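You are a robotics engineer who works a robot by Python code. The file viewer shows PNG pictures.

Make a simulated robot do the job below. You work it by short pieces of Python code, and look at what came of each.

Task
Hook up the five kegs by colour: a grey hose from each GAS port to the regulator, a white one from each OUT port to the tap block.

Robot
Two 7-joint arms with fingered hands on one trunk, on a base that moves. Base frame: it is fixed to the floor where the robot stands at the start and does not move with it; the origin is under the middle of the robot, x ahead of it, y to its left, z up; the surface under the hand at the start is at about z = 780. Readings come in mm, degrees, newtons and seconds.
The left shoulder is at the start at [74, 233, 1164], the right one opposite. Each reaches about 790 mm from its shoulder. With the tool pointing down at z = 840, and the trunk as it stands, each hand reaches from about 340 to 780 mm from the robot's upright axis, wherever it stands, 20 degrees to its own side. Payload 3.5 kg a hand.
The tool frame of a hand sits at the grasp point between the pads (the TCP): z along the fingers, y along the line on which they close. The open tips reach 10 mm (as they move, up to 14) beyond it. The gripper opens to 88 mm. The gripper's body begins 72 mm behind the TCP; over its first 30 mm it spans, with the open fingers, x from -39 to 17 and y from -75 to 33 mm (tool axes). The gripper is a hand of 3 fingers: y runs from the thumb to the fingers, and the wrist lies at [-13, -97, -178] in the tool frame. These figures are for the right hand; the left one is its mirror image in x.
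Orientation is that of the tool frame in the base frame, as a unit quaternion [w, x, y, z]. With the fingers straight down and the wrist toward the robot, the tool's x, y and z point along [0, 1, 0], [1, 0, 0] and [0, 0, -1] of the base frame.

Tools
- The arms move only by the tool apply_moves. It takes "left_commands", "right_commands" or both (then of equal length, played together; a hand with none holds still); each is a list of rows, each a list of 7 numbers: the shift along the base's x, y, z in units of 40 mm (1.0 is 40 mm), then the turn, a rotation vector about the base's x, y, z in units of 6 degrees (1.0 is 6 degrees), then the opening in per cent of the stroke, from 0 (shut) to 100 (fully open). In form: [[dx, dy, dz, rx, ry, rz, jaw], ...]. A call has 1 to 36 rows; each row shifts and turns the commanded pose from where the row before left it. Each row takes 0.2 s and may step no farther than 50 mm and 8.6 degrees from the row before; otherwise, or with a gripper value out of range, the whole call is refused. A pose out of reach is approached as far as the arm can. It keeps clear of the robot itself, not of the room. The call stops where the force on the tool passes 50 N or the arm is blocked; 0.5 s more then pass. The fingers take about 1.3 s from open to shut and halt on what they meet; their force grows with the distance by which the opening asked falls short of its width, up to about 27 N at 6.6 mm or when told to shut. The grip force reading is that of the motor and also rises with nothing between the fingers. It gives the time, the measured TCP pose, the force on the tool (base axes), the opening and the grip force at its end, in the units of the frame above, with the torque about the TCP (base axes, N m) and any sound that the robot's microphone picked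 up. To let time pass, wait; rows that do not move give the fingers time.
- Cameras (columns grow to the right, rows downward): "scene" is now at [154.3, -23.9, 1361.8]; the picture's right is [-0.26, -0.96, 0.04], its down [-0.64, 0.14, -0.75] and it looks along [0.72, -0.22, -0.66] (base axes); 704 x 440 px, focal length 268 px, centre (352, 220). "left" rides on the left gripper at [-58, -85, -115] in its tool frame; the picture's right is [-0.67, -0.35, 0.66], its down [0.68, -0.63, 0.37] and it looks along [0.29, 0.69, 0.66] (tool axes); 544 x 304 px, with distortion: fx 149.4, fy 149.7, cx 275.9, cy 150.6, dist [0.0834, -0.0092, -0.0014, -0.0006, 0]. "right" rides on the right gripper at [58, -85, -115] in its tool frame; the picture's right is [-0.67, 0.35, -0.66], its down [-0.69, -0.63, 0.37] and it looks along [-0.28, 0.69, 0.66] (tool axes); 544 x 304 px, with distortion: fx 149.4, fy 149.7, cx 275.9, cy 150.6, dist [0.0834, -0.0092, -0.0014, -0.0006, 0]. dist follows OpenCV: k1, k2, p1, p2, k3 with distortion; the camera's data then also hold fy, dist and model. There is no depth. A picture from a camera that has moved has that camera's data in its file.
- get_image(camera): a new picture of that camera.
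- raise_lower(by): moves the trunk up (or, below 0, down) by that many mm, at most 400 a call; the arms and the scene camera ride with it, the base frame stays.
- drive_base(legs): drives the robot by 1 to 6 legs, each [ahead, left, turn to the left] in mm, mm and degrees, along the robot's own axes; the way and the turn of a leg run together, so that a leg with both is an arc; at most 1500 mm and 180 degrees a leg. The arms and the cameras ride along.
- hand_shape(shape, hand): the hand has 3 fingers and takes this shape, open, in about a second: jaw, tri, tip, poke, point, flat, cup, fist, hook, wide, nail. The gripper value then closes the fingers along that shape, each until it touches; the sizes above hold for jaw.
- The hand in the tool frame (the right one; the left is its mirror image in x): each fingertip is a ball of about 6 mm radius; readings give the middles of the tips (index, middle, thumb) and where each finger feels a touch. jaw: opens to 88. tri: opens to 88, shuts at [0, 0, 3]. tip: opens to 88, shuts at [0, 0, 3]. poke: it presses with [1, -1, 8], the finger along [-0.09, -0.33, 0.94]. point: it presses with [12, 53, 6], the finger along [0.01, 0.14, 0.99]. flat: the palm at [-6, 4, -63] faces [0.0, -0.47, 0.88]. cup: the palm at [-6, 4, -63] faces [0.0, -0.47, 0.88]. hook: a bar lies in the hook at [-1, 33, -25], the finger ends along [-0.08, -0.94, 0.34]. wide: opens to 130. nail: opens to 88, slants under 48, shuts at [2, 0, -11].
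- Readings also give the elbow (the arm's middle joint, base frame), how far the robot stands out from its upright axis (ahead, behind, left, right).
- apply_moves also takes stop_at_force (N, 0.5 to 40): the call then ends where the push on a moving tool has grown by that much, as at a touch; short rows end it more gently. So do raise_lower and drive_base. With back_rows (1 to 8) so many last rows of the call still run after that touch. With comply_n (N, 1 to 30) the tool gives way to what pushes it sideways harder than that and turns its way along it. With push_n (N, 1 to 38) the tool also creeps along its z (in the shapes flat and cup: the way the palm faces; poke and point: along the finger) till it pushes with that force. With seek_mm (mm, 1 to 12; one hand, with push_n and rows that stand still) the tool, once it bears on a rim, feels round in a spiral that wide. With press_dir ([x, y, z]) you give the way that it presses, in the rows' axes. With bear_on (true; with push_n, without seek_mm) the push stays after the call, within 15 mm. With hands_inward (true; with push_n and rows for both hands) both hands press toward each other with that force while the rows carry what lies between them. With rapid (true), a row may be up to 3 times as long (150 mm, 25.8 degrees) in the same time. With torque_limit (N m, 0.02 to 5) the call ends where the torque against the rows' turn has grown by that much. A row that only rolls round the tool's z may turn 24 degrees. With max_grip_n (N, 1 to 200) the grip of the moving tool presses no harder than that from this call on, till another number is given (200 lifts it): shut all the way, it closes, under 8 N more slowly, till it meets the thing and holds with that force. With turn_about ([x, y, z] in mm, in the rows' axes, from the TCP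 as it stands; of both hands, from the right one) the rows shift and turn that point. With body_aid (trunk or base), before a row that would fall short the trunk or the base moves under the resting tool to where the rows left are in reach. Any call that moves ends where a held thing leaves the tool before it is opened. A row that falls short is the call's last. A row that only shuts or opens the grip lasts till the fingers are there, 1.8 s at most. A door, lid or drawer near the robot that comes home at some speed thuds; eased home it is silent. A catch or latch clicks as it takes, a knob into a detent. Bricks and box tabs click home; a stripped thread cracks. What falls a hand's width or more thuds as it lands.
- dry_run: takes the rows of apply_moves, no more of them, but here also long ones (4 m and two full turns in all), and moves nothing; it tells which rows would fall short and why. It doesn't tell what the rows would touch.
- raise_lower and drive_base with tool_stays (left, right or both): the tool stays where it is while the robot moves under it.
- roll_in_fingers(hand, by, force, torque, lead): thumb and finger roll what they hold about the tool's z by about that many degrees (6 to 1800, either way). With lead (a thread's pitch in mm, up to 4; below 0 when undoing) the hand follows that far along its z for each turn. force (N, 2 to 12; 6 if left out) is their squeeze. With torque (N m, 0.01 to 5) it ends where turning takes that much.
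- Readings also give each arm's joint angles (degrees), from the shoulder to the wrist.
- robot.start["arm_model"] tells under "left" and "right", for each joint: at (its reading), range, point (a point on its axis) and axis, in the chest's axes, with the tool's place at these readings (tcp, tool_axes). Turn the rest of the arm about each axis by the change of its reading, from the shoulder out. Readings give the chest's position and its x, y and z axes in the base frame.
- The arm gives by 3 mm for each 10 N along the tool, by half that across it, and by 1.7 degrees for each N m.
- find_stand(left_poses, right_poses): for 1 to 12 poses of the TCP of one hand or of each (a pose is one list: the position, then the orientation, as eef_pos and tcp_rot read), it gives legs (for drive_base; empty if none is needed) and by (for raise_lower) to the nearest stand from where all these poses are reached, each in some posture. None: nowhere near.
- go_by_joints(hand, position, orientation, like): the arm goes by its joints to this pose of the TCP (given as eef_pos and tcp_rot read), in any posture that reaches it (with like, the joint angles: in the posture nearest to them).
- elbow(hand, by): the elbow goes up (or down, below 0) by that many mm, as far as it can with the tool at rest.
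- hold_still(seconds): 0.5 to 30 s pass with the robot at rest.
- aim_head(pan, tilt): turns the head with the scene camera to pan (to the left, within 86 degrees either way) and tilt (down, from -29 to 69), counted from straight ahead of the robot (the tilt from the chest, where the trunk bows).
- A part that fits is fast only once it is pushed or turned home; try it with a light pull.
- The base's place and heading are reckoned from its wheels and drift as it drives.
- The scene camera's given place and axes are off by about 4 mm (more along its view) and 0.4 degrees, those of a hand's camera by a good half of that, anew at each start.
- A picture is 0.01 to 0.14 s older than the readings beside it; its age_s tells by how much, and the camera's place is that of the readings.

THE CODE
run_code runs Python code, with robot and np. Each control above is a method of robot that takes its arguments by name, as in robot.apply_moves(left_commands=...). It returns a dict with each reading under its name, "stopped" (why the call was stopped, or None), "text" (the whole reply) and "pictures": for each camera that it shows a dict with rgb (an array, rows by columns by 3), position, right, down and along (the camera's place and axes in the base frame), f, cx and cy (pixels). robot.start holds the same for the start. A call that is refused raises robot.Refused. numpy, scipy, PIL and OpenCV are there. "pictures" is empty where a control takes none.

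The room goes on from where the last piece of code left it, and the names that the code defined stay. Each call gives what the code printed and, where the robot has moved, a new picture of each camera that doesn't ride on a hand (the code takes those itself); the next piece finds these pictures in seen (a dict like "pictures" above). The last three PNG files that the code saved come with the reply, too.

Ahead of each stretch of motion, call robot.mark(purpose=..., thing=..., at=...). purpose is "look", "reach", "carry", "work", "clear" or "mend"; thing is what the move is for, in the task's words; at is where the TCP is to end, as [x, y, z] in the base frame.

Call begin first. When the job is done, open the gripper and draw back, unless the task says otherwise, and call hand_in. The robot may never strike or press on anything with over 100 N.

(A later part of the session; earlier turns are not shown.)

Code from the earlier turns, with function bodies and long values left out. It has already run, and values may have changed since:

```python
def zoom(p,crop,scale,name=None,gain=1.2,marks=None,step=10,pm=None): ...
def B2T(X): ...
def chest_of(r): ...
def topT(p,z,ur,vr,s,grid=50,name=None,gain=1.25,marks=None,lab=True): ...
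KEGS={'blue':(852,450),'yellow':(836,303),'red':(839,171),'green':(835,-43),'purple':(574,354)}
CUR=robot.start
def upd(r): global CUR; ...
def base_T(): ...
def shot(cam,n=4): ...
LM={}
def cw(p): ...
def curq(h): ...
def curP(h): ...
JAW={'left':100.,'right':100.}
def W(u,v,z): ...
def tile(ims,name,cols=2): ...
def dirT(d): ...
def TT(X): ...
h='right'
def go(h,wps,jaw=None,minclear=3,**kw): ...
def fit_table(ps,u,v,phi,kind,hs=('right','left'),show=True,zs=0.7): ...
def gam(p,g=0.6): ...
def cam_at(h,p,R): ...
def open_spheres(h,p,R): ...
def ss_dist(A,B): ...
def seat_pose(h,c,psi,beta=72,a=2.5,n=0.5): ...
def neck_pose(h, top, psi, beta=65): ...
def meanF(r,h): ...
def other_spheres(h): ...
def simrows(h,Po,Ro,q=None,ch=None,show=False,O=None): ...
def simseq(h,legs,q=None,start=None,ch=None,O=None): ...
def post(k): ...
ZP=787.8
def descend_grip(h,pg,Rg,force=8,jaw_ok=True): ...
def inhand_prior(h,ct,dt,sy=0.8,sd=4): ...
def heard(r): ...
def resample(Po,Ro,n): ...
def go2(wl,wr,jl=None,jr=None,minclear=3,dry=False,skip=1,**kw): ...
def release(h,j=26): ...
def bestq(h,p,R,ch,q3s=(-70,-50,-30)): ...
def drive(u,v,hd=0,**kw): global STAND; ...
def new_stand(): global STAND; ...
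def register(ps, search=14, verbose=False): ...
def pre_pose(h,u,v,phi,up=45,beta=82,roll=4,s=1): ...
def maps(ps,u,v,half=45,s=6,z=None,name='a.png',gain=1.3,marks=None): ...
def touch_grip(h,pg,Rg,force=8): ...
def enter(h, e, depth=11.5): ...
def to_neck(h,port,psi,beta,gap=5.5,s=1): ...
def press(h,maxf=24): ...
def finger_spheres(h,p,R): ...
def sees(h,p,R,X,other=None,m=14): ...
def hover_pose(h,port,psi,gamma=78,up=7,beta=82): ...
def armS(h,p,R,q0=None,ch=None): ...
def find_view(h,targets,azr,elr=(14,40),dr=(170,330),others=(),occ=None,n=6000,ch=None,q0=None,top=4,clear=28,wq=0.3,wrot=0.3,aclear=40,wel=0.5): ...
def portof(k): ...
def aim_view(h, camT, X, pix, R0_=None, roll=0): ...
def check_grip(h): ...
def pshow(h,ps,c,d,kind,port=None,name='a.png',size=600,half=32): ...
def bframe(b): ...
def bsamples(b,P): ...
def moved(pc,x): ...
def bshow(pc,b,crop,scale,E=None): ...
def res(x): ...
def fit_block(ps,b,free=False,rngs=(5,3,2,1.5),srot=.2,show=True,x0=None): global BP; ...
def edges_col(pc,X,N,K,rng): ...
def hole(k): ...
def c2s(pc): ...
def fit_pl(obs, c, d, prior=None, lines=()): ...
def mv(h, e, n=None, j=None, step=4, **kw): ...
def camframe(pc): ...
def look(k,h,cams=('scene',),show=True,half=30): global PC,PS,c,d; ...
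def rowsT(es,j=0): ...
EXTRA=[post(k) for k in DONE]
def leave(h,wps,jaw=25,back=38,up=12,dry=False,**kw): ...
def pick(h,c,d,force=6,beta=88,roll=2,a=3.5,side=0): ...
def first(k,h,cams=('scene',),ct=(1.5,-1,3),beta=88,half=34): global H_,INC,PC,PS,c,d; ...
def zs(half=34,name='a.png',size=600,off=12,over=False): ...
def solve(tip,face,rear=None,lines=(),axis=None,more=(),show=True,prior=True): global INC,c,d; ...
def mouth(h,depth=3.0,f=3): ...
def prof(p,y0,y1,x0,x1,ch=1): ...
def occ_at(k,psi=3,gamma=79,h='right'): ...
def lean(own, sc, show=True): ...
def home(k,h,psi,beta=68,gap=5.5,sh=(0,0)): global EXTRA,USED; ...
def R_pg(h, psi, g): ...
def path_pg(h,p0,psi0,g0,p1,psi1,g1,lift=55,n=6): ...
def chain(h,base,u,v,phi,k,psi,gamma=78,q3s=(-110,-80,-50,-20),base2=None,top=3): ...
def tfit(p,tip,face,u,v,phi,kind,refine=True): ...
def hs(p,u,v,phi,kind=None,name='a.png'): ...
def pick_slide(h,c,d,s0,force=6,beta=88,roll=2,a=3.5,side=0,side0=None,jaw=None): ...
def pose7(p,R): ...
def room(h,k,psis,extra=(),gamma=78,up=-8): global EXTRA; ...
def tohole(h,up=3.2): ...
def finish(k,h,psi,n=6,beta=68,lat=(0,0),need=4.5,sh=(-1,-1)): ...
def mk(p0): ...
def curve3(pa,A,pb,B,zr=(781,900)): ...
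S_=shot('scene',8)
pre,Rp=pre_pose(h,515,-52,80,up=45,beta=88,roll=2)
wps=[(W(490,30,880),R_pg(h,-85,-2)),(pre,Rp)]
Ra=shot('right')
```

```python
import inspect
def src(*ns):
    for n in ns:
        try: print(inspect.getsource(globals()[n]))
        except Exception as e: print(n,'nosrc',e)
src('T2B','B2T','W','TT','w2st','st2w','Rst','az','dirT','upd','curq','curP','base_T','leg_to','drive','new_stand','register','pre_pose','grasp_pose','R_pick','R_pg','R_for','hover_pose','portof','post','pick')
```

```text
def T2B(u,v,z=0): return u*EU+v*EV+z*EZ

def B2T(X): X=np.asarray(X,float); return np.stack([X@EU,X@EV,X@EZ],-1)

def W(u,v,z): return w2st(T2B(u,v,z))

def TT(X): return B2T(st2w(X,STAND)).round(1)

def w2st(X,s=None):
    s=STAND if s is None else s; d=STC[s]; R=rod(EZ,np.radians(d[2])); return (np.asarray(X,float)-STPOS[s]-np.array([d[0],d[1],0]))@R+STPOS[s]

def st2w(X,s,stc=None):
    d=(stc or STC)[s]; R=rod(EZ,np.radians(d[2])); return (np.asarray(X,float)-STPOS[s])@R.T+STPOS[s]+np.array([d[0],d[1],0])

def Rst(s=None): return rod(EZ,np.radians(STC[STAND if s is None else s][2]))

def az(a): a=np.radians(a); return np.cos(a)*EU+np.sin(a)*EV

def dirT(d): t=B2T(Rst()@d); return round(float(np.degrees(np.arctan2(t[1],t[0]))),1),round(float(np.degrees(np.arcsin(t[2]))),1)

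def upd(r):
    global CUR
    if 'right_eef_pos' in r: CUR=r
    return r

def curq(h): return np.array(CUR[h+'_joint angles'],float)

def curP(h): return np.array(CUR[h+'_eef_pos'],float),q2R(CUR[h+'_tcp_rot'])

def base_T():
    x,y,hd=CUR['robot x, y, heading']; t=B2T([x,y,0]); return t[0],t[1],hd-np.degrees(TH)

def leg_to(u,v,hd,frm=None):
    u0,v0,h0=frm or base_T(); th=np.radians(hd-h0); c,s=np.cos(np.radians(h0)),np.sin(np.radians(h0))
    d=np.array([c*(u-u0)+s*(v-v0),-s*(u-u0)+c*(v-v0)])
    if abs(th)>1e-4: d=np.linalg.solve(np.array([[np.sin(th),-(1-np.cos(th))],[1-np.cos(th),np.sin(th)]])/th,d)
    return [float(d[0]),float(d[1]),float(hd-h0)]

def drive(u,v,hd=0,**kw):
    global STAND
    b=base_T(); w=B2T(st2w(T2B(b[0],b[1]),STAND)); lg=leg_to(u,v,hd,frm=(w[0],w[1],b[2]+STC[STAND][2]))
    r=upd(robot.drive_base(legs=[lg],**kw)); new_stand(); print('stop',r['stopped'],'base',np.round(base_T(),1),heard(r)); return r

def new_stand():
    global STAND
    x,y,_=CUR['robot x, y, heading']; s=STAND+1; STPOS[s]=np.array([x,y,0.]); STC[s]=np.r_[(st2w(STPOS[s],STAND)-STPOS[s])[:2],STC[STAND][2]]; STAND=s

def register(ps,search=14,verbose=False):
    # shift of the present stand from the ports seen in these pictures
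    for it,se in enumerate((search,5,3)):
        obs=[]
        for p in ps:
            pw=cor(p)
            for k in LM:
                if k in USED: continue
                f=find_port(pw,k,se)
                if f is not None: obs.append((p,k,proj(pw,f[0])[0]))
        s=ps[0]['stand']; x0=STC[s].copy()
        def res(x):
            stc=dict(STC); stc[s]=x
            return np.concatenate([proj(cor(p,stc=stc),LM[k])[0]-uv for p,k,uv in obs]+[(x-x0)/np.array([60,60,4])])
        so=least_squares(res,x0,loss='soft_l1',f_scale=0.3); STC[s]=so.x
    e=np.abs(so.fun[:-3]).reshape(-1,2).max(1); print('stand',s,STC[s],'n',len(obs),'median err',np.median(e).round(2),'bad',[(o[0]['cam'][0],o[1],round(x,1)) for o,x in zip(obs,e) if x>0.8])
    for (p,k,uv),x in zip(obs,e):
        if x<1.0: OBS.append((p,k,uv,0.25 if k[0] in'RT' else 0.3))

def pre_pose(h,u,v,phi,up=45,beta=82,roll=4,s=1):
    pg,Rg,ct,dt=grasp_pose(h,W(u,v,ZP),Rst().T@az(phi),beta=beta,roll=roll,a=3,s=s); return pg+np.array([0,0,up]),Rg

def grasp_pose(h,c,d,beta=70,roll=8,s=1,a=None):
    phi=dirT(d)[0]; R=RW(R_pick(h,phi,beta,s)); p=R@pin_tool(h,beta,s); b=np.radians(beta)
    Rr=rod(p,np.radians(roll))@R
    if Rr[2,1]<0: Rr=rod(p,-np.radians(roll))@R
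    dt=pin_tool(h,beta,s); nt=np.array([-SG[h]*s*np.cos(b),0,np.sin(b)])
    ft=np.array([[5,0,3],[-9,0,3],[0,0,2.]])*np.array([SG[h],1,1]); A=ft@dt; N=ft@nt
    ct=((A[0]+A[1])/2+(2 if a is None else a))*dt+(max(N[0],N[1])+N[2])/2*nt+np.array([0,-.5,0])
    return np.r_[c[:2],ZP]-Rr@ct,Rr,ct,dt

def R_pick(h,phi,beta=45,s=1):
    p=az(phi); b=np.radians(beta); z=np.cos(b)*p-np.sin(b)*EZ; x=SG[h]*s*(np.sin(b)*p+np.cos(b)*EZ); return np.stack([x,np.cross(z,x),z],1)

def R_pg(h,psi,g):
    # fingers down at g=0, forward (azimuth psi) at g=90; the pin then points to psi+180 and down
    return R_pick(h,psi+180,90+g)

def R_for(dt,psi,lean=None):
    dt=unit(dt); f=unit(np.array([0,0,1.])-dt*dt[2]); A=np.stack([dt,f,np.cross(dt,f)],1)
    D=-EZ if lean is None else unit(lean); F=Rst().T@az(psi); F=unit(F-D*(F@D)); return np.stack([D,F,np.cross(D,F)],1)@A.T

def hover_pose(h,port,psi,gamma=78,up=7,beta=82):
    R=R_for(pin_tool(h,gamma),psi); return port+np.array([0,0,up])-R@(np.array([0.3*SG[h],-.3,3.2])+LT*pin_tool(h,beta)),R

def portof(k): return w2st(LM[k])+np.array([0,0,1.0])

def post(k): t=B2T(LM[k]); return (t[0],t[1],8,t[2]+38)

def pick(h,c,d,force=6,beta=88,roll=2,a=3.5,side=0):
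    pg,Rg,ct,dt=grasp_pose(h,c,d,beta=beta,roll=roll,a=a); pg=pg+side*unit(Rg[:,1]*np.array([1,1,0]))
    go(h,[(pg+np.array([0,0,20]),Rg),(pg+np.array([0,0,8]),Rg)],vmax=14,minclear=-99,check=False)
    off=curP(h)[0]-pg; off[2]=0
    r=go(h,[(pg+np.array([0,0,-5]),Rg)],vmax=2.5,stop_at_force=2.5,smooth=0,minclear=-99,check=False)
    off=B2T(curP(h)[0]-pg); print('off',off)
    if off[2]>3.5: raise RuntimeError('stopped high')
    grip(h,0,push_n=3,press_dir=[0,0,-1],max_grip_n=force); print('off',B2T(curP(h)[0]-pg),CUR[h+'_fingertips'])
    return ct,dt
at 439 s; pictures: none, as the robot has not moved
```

```python
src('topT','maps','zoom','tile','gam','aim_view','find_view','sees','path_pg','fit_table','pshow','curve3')
S=shot('scene',6); print(base_T(), CUR['chest position'], CUR.get('trunk travel'))
tile([zoom(gam(S,.8),(0,0,704,440),2.4,step=0)],'s.png',1)
topT(cw(gam(S,.8)),786,(380,950),(-400,850),1.4,grid=50,name='m.png')
```

```text
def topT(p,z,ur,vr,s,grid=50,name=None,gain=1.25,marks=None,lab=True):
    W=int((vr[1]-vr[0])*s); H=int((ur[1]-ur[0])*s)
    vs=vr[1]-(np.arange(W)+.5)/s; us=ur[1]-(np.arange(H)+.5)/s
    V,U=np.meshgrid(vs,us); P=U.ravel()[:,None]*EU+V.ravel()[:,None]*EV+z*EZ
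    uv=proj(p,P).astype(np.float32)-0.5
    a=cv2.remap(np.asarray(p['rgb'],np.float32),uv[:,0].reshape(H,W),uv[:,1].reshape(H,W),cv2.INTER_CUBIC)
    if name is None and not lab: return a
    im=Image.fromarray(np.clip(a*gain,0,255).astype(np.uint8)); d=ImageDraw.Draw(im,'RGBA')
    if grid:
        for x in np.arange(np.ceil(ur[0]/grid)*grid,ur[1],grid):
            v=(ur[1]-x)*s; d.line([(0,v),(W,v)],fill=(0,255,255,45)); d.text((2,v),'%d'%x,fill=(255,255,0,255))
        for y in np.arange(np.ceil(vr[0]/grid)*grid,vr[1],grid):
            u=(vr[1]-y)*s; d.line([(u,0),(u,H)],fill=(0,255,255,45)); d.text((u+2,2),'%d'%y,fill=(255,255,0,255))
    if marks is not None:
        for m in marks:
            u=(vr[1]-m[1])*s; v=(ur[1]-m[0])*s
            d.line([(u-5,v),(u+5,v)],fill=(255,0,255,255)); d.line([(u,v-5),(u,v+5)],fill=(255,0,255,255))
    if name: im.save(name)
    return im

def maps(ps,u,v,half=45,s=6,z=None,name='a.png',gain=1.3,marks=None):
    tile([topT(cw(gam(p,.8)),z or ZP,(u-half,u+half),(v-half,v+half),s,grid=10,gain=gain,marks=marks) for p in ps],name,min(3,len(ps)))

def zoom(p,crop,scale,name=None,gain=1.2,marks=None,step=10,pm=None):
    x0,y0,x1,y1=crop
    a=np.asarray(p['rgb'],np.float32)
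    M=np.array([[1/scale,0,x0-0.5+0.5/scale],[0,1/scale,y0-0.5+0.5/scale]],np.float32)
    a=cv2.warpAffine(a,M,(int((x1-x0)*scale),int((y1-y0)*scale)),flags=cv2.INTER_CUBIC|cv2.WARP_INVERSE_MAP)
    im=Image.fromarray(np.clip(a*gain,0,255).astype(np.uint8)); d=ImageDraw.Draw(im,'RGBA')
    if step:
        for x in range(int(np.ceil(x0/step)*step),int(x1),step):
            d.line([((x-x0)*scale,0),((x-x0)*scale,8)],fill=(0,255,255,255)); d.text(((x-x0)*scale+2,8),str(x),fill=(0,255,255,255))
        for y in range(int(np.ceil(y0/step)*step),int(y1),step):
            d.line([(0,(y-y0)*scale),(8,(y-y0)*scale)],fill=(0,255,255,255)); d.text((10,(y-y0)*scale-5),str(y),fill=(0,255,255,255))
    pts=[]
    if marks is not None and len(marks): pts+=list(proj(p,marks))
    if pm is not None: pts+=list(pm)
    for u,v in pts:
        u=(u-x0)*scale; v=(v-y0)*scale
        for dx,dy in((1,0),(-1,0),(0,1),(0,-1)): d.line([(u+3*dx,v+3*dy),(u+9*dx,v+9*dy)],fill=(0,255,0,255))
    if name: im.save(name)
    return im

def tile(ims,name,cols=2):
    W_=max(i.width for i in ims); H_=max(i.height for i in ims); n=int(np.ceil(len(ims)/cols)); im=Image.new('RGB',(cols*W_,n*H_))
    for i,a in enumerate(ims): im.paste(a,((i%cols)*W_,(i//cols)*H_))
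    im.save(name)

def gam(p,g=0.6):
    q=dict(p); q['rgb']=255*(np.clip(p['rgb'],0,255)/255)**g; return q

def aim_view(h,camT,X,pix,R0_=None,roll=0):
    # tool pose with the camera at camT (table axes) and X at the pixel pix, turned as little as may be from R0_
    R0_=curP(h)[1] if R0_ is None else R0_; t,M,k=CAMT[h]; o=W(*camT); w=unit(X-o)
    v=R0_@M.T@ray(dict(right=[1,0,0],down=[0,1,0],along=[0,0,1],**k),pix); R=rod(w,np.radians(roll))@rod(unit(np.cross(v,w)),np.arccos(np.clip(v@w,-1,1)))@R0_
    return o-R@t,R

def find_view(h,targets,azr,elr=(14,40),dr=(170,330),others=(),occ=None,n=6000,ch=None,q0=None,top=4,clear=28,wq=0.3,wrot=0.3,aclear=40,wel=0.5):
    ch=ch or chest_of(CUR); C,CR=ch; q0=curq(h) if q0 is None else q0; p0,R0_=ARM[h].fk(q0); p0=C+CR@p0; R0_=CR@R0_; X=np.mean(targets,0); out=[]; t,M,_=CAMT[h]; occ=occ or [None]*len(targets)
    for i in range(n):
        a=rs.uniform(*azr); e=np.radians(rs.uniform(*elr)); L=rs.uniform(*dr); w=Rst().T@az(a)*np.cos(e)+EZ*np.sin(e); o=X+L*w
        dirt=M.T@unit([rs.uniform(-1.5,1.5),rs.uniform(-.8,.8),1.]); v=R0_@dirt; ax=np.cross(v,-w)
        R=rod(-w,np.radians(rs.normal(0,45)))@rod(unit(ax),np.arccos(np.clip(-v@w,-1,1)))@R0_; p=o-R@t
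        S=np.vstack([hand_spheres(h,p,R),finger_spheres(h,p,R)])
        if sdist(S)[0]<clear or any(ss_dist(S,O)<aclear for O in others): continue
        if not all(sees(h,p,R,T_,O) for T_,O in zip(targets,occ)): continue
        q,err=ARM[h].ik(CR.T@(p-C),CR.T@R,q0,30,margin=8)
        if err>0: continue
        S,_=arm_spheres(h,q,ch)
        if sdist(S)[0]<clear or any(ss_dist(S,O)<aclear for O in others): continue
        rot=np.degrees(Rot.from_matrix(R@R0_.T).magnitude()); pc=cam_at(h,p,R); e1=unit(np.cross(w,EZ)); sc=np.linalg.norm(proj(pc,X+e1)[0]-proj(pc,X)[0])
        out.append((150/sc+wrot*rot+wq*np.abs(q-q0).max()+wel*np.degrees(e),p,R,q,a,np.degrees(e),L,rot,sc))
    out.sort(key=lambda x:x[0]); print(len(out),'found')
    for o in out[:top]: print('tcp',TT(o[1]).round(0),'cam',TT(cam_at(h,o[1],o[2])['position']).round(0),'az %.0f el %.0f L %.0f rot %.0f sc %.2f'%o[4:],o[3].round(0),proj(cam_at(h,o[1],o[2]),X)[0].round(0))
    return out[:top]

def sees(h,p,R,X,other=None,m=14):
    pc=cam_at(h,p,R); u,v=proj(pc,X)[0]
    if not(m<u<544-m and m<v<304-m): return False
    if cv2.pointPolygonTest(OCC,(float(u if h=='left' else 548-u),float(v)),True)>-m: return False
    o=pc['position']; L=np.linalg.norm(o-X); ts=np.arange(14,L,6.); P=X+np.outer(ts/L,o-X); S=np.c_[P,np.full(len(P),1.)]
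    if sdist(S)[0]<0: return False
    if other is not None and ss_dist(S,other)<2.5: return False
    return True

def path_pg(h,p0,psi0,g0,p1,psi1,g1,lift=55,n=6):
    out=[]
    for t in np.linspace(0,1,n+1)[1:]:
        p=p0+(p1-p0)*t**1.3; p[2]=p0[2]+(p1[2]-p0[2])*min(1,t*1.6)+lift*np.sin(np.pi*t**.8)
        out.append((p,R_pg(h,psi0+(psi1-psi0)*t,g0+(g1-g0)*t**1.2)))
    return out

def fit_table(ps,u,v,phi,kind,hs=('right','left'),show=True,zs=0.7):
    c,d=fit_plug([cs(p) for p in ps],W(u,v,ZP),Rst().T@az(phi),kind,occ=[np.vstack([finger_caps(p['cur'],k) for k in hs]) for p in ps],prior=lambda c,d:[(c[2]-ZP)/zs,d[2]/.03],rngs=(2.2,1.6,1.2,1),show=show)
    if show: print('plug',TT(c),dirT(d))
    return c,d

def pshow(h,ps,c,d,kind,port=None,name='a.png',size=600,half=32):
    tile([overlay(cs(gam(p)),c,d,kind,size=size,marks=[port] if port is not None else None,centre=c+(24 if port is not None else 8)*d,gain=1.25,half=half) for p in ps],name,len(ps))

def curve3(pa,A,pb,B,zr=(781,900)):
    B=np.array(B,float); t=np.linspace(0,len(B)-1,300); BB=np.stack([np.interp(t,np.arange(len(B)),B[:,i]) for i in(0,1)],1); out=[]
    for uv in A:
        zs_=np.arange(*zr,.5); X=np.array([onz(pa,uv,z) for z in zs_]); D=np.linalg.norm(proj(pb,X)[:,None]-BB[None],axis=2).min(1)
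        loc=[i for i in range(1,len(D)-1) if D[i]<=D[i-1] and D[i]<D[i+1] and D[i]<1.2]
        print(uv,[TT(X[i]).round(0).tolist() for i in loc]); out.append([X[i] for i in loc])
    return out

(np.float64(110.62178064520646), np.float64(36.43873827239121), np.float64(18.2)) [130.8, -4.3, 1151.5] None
at 439 s; pictures: s.png, m.png
```

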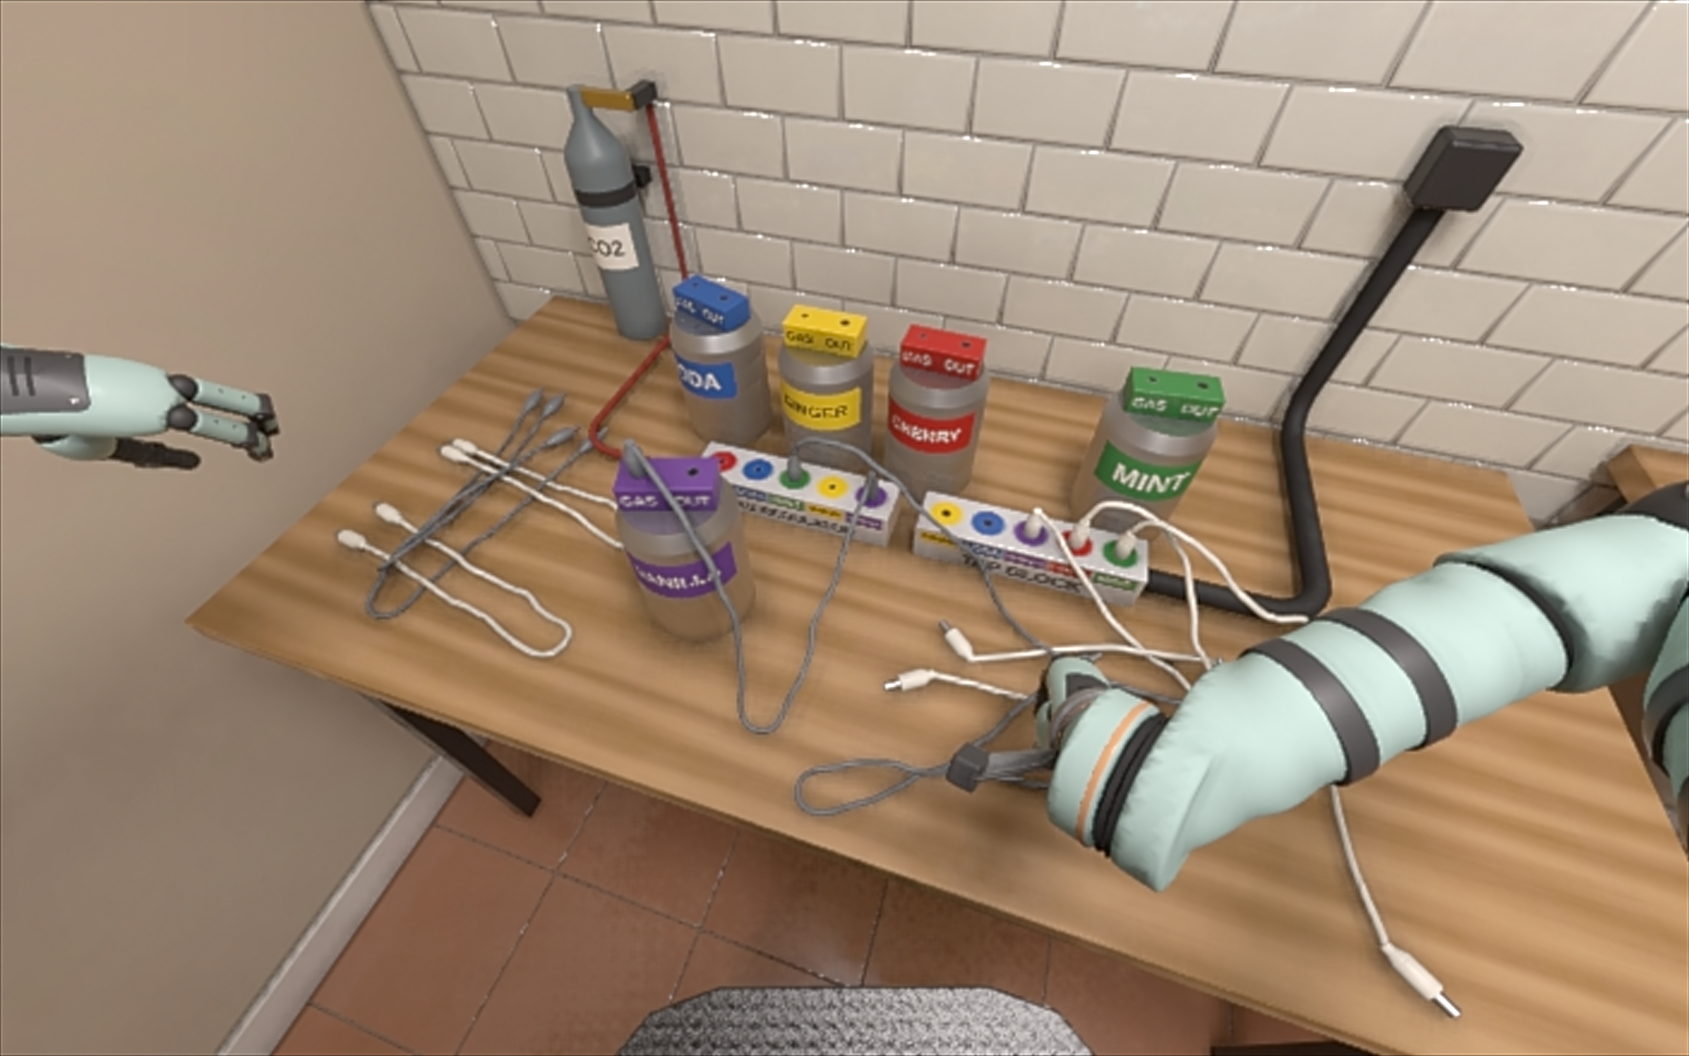

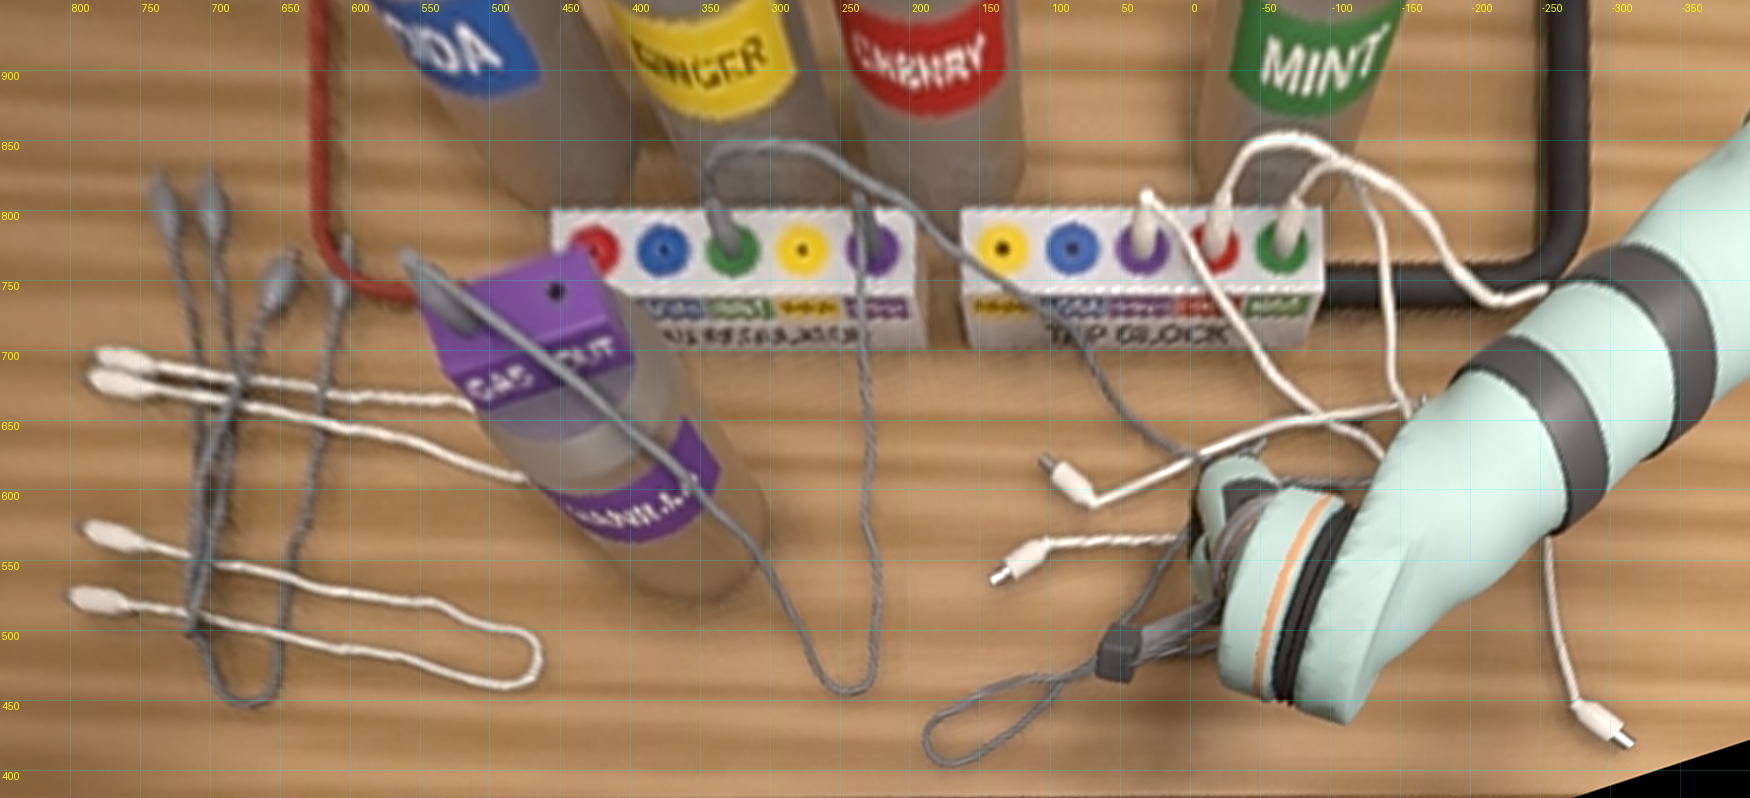

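```python
Ra=shot('right',6)
tile([zoom(gam(Ra,.8),(0,0,544,304),3,step=20)],'a.png',1)
print(TT(curP('right')[0]),B2T(curP('right')[1].T),curq('right'))
print(CUR['text'])
```

```text
[500.    3.2 862.5] [[ 0.01  1.    0.03]
 [ 1.   -0.01  0.01]
 [ 0.01  0.03 -1.  ]] [  78.4   55.   -95.5  144.    74.4 -123.2  173.1]
t: 438.9
left_eef_pos: [583.2, 384.6, 1078.8]
left_tcp_rot: [-0.042, 0.954, 0.154, 0.255]
left_force: [-0.1, 0.1, 0.0]
left_ft_torque: [0.0, -0.01, 0.0]
left_grip_width: 24.8
left_grip_force: 0.1
left_shape: jaw
left_fingertips: [[-4.8, 19.2, 4.2], [9.1, 19.4, 3.0], [-0.6, -19.6, 2.6]]
left_joint angles: [-3.0, 92.3, 26.7, 110.4, 129.6, -69.7, -41.4]
left_elbow: [209.2, 533.9, 1171.4]
right_eef_pos: [465.8, -169.7, 862.5]
right_tcp_rot: [-0.004, 0.824, 0.566, 0.015]
right_force: [0.2, -0.4, -0.1]
right_ft_torque: [0.02, -0.03, 0.0]
right_grip_width: 24.7
right_grip_force: 0.1
right_shape: jaw
right_fingertips: [[4.1, 16.2, 3.1], [-8.9, 18.5, 3.0], [0.6, -15.5, 1.9]]
right_joint angles: [78.4, 55.0, -95.5, 144.0, 74.4, -123.2, 173.1]
right_elbow: [424.7, -421.2, 1122.6]
right hand out of reach, approached as far as the arm can: row 6 (row 6: joint 4, 7 at its end (1 is at the shoulder); short by 25.0 mm and 4.0 degrees)
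right joints allow a turn about the tool's z of: [0.0, 0.0]
trunk travel left (down, up): [-230.0, 225.0]
robot x, y, heading: [116.4, -4.0, -2.0]
stands out: [479.0, 265.0, 604.0, 477.0]
chest position: [130.8, -4.3, 1151.5]
chest axes: [[0.9899, -0.0336, -0.1376], [0.0338, 0.9994, -0.0012], [0.1376, -0.0035, 0.9905]]
head pan, tilt: [0.0, 42.1]
at 439 s; pictures: a.png
```

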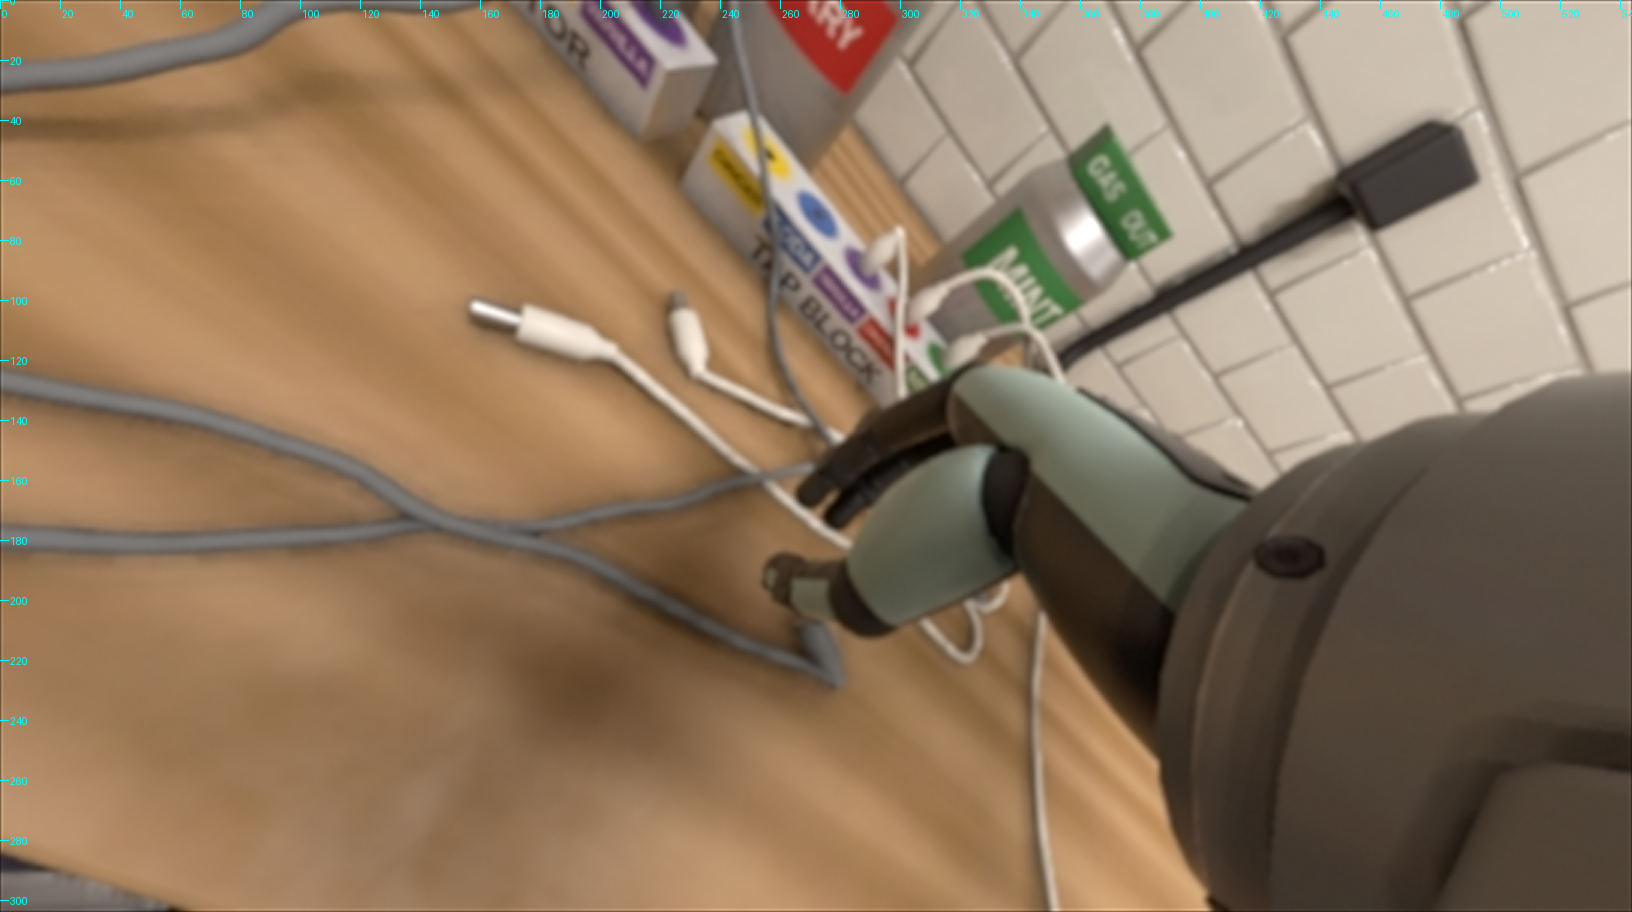

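```python
for base in [(115,37,0),(115,37,6),(115,37,10),(115,70,0),(115,70,6)]:
    chain('right',base,512,-69,78,'Ryellow',6,top=2)
print(KEGS, EXTRA)
print({k:B2T(LM[k]).round(1).tolist() for k in LM})
```

```text
right (115, 37, 0) (512, -69, 78) Ryellow 6 5
    m18 108 [28, 31, -50, 125, 42, -123, 116] [81, -5, -92, 42, -30, -30, 53] (8, 'post0', 2)
    m17 108 [57, 44, -80, 126, 56, -115, 145] [86, -6, -104, 42, -25, -34, 63] (8, 'post0', 2)
right (115, 37, 6) (512, -69, 78) Ryellow 6 5
    m14 108 [26, 38, -50, 130, 45, -125, 125] [80, 6, -94, 55, -21, -39, 51] (8, 'post0', 2)
    m14 108 [-1, -5, -20, 128, 7, -106, 62] [66, 3, -68, 55, -29, -29, 21] (8, 'post0', 2)
right (115, 37, 10) (512, -69, 78) Ryellow 6 5
    m12 108 [-2, 1, -20, 131, 12, -110, 70] [67, 10, -72, 62, -24, -36, 26] (8, 'post0', 2)
    m11 108 [25, 43, -50, 133, 47, -126, 130] [80, 12, -95, 62, -17, -45, 51] (8, 'post0', 2)
right (115, 70, 0) (512, -69, 78) Ryellow 6 5
    m17 108 [3, -2, -20, 126, 14, -107, 61] [66, 1, -67, 54, -32, -23, 18] (8, 'post0', 2)
    m16 108 [28, 39, -50, 128, 44, -118, 116] [78, 3, -90, 54, -28, -33, 48] (8, 'post0', 2)
right (115, 70, 6) (512, -69, 78) Ryellow 6 4
    m12 108 [1, 8, -20, 131, 19, -111, 72] [67, 11, -73, 64, -25, -33, 26] (8, 'post0', 2)
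    m11 108 [26, 46, -50, 132, 45, -118, 124] [78, 13, -92, 64, -21, -41, 48] (8, 'post0', 2)
{'blue': (np.float64(851.8041129283536), np.float64(448.90026808271006)), 'yellow': (np.float64(838.5311038641356), np.float64(304.38735963508867)), 'red': (np.float64(839.6317013088958), np.float64(172.6813923429256)), 'green': (np.float64(839.5763987108047), np.float64(-58.0488035375638)), 'purple': (np.float64(576.4187877231527), np.float64(356.4411097749532))} [(np.float64(733.452112532138), np.float64(216.53088850529724), 8, np.float64(866.5167227490889)), (np.float64(569.0478646162676), np.float64(378.33783076604834), 8, np.float64(1011.1065920415986)), (np.float64(734.4532320772433), np.float64(-8.340405998822163), 8, np.float64(866.5137706845813)), (np.float64(734.2384620650297), np.float64(37.849782408568124), 8, np.float64(866.5152150332883)), (np.float64(734.6717768739848), np.float64(-54.52479283477056), 8, np.float64(866.511754007906)), (np.float64(732.989437219167), np.float64(308.7537089443853), 8, np.float64(866.5002622320027))]
{'Gblue': [859.3, 470.8, 973.1], 'Oblue': [844.3, 427.0, 973.1], 'Gyellow': [838.4, 327.5, 973.1], 'Oyellow': [838.7, 281.3, 973.1], 'Gred': [840.6, 195.8, 973.1], 'Ored': [838.7, 149.6, 973.1], 'Ggreen': [837.4, -35.0, 973.1], 'Ogreen': [841.8, -81.1, 973.1], 'Gpurple': [569.0, 378.3, 973.1], 'Opurple': [583.8, 334.5, 973.1], 'Rred': [732.5, 401.0, 828.5], 'Rblue': [732.7, 354.9, 828.5], 'Rgreen': [733.0, 308.8, 828.5], 'Ryellow': [733.2, 262.6, 828.5], 'Rpurple': [733.5, 216.5, 828.5], 'Tyellow': [733.8, 130.3, 828.5], 'Tblue': [734.0, 84.0, 828.5], 'Tpurple': [734.2, 37.8, 828.5], 'Tred': [734.5, -8.3, 828.5], 'Tgreen': [734.7, -54.5, 828.5]}
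at 439 s; pictures: none, as the robot has not moved
```

```python
robot.mark(purpose='reach',thing='the grey hose plug for the ginger regulator port',at=[float(x) for x in W(490,-90,862)])
drive(115,37,0)
S=shot('scene',6); register([S])
for h_ in('left','right'): print(h_,TT(curP(h_)[0]),curq(h_))
Ra=shot('right',6)
tile([zoom(gam(Ra,.8),(0,0,544,304),3,step=20)],'a.png',1)
print([l for l in CUR['text'].split('\n') if 'reach' in l])
```

```text
stop None base [111.4  36.1  -0.3] []
stand 4 [4.88 0.99 0.14] n 14 median err 0.07 bad []
left [ 570.7  440.7 1079.2] [ -3.1  92.3  26.8 110.4 129.6 -69.7 -41.4]
right [ 468.5 -118.8  862.9] [  78.4   55.1  -95.5  144.1   74.3 -123.2  173.1]
[]
at 440 s; pictures: scene, a.png
```

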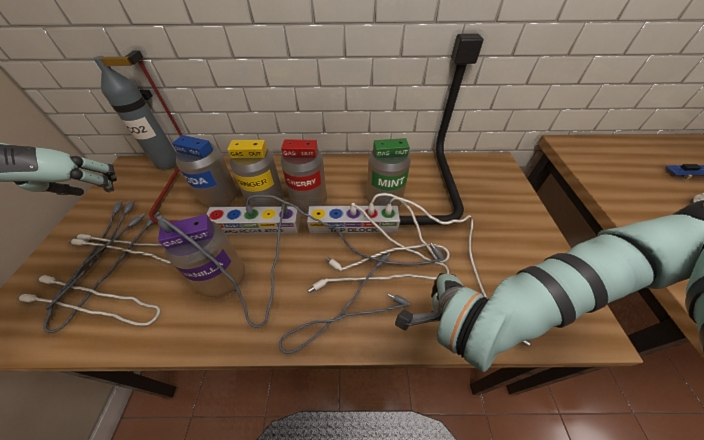

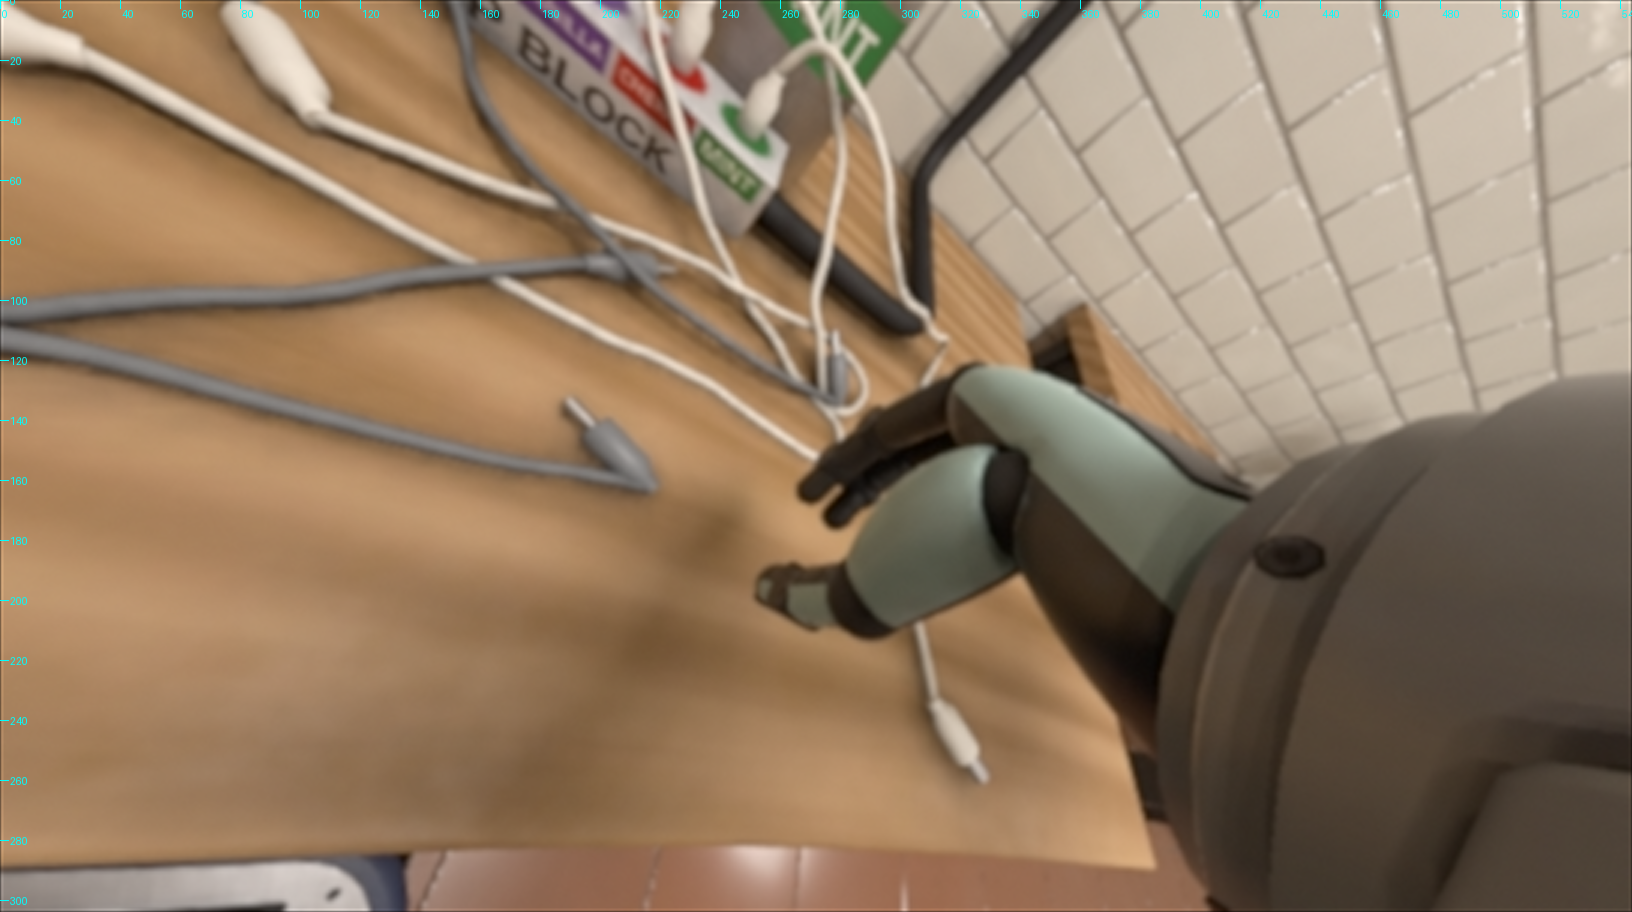

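```python
h='right'; KIND='g'
c,d=tfit(Ra,(189.5,134),(197.5,143.5),512,-69,60,'g',refine=False)
t=TT(c); c,d=fit_table([Ra,S],t[0],t[1],dirT(d)[0],'g')
pshow(h,[Ra,S],c,d,'g',half=45)
topT(cw(gam(S,.8)),786,(380,800),(-320,300),2.4,grid=50,name='m.png')
```

```text
res [-0.3 -0.7  0.3  0.7]
[508.5 -64.7 787.8] (56.7, -0.1)
fit [(33, 0.66), (46, 0.57)] sd [0.5 0.4 0.7 1.3 1.8]
plug [510.5 -64.3 787.7] (56.8, -0.8)
at 440 s; pictures: a.png, m.png
```

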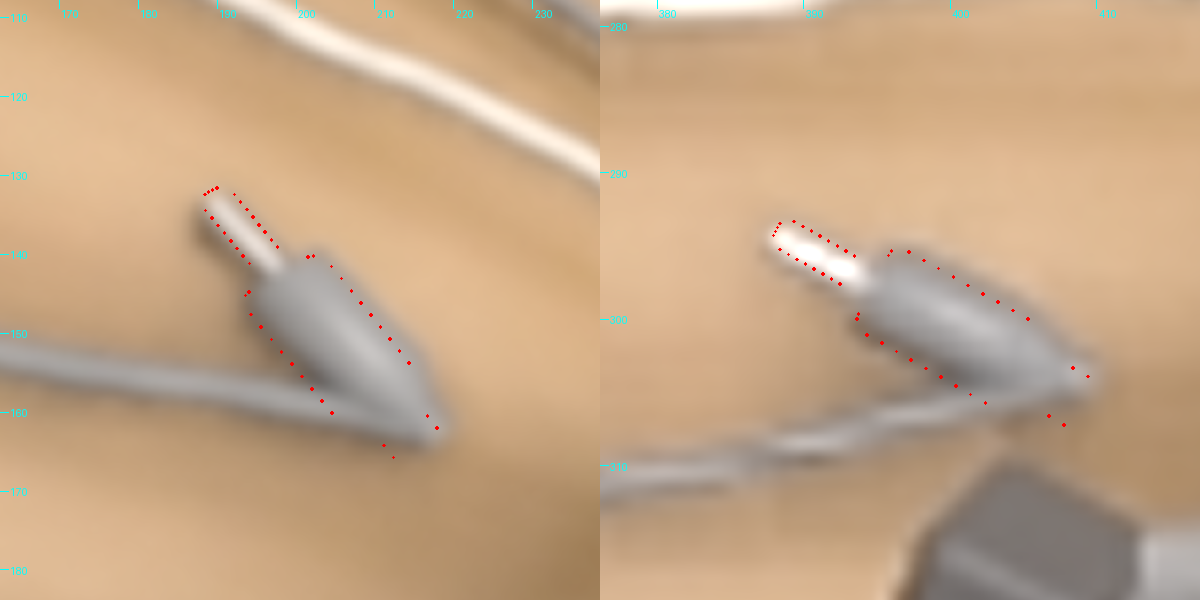

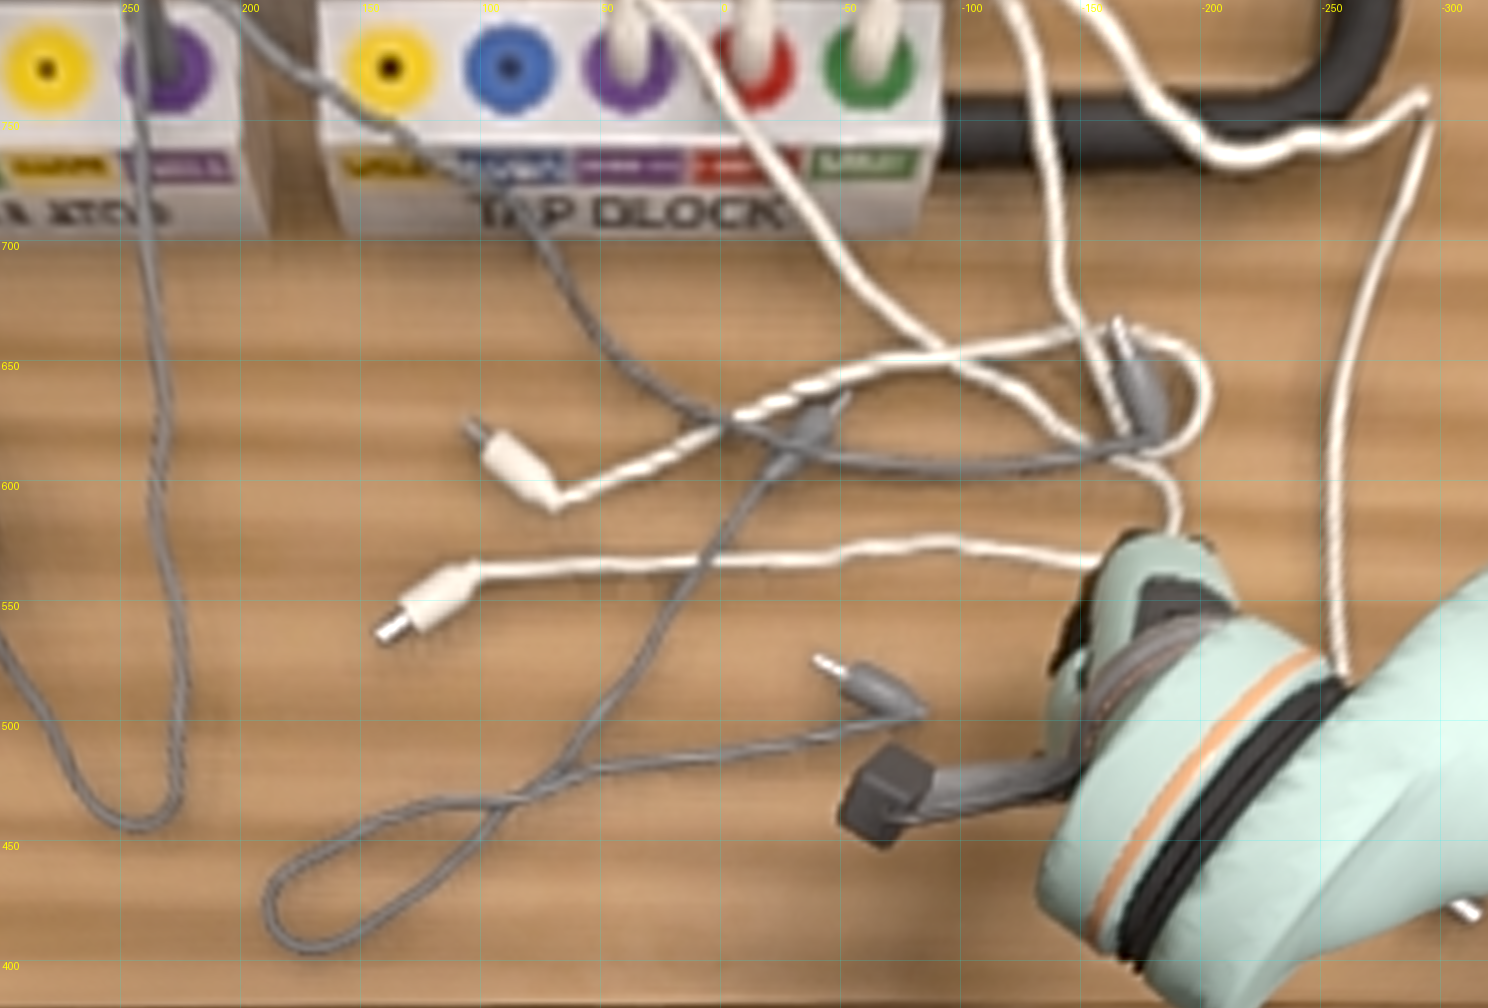

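```python
cA,dA=c.copy(),d.copy()
La=shot('left',6)
tile([zoom(gam(La,.8),(0,0,544,304),3,step=20)],'a.png',1)
tile([zoom(gam(S,.8),(200,170,400,290),8,step=10)],'b.png',1)
```

```text
at 440 s; pictures: a.png, b.png
```

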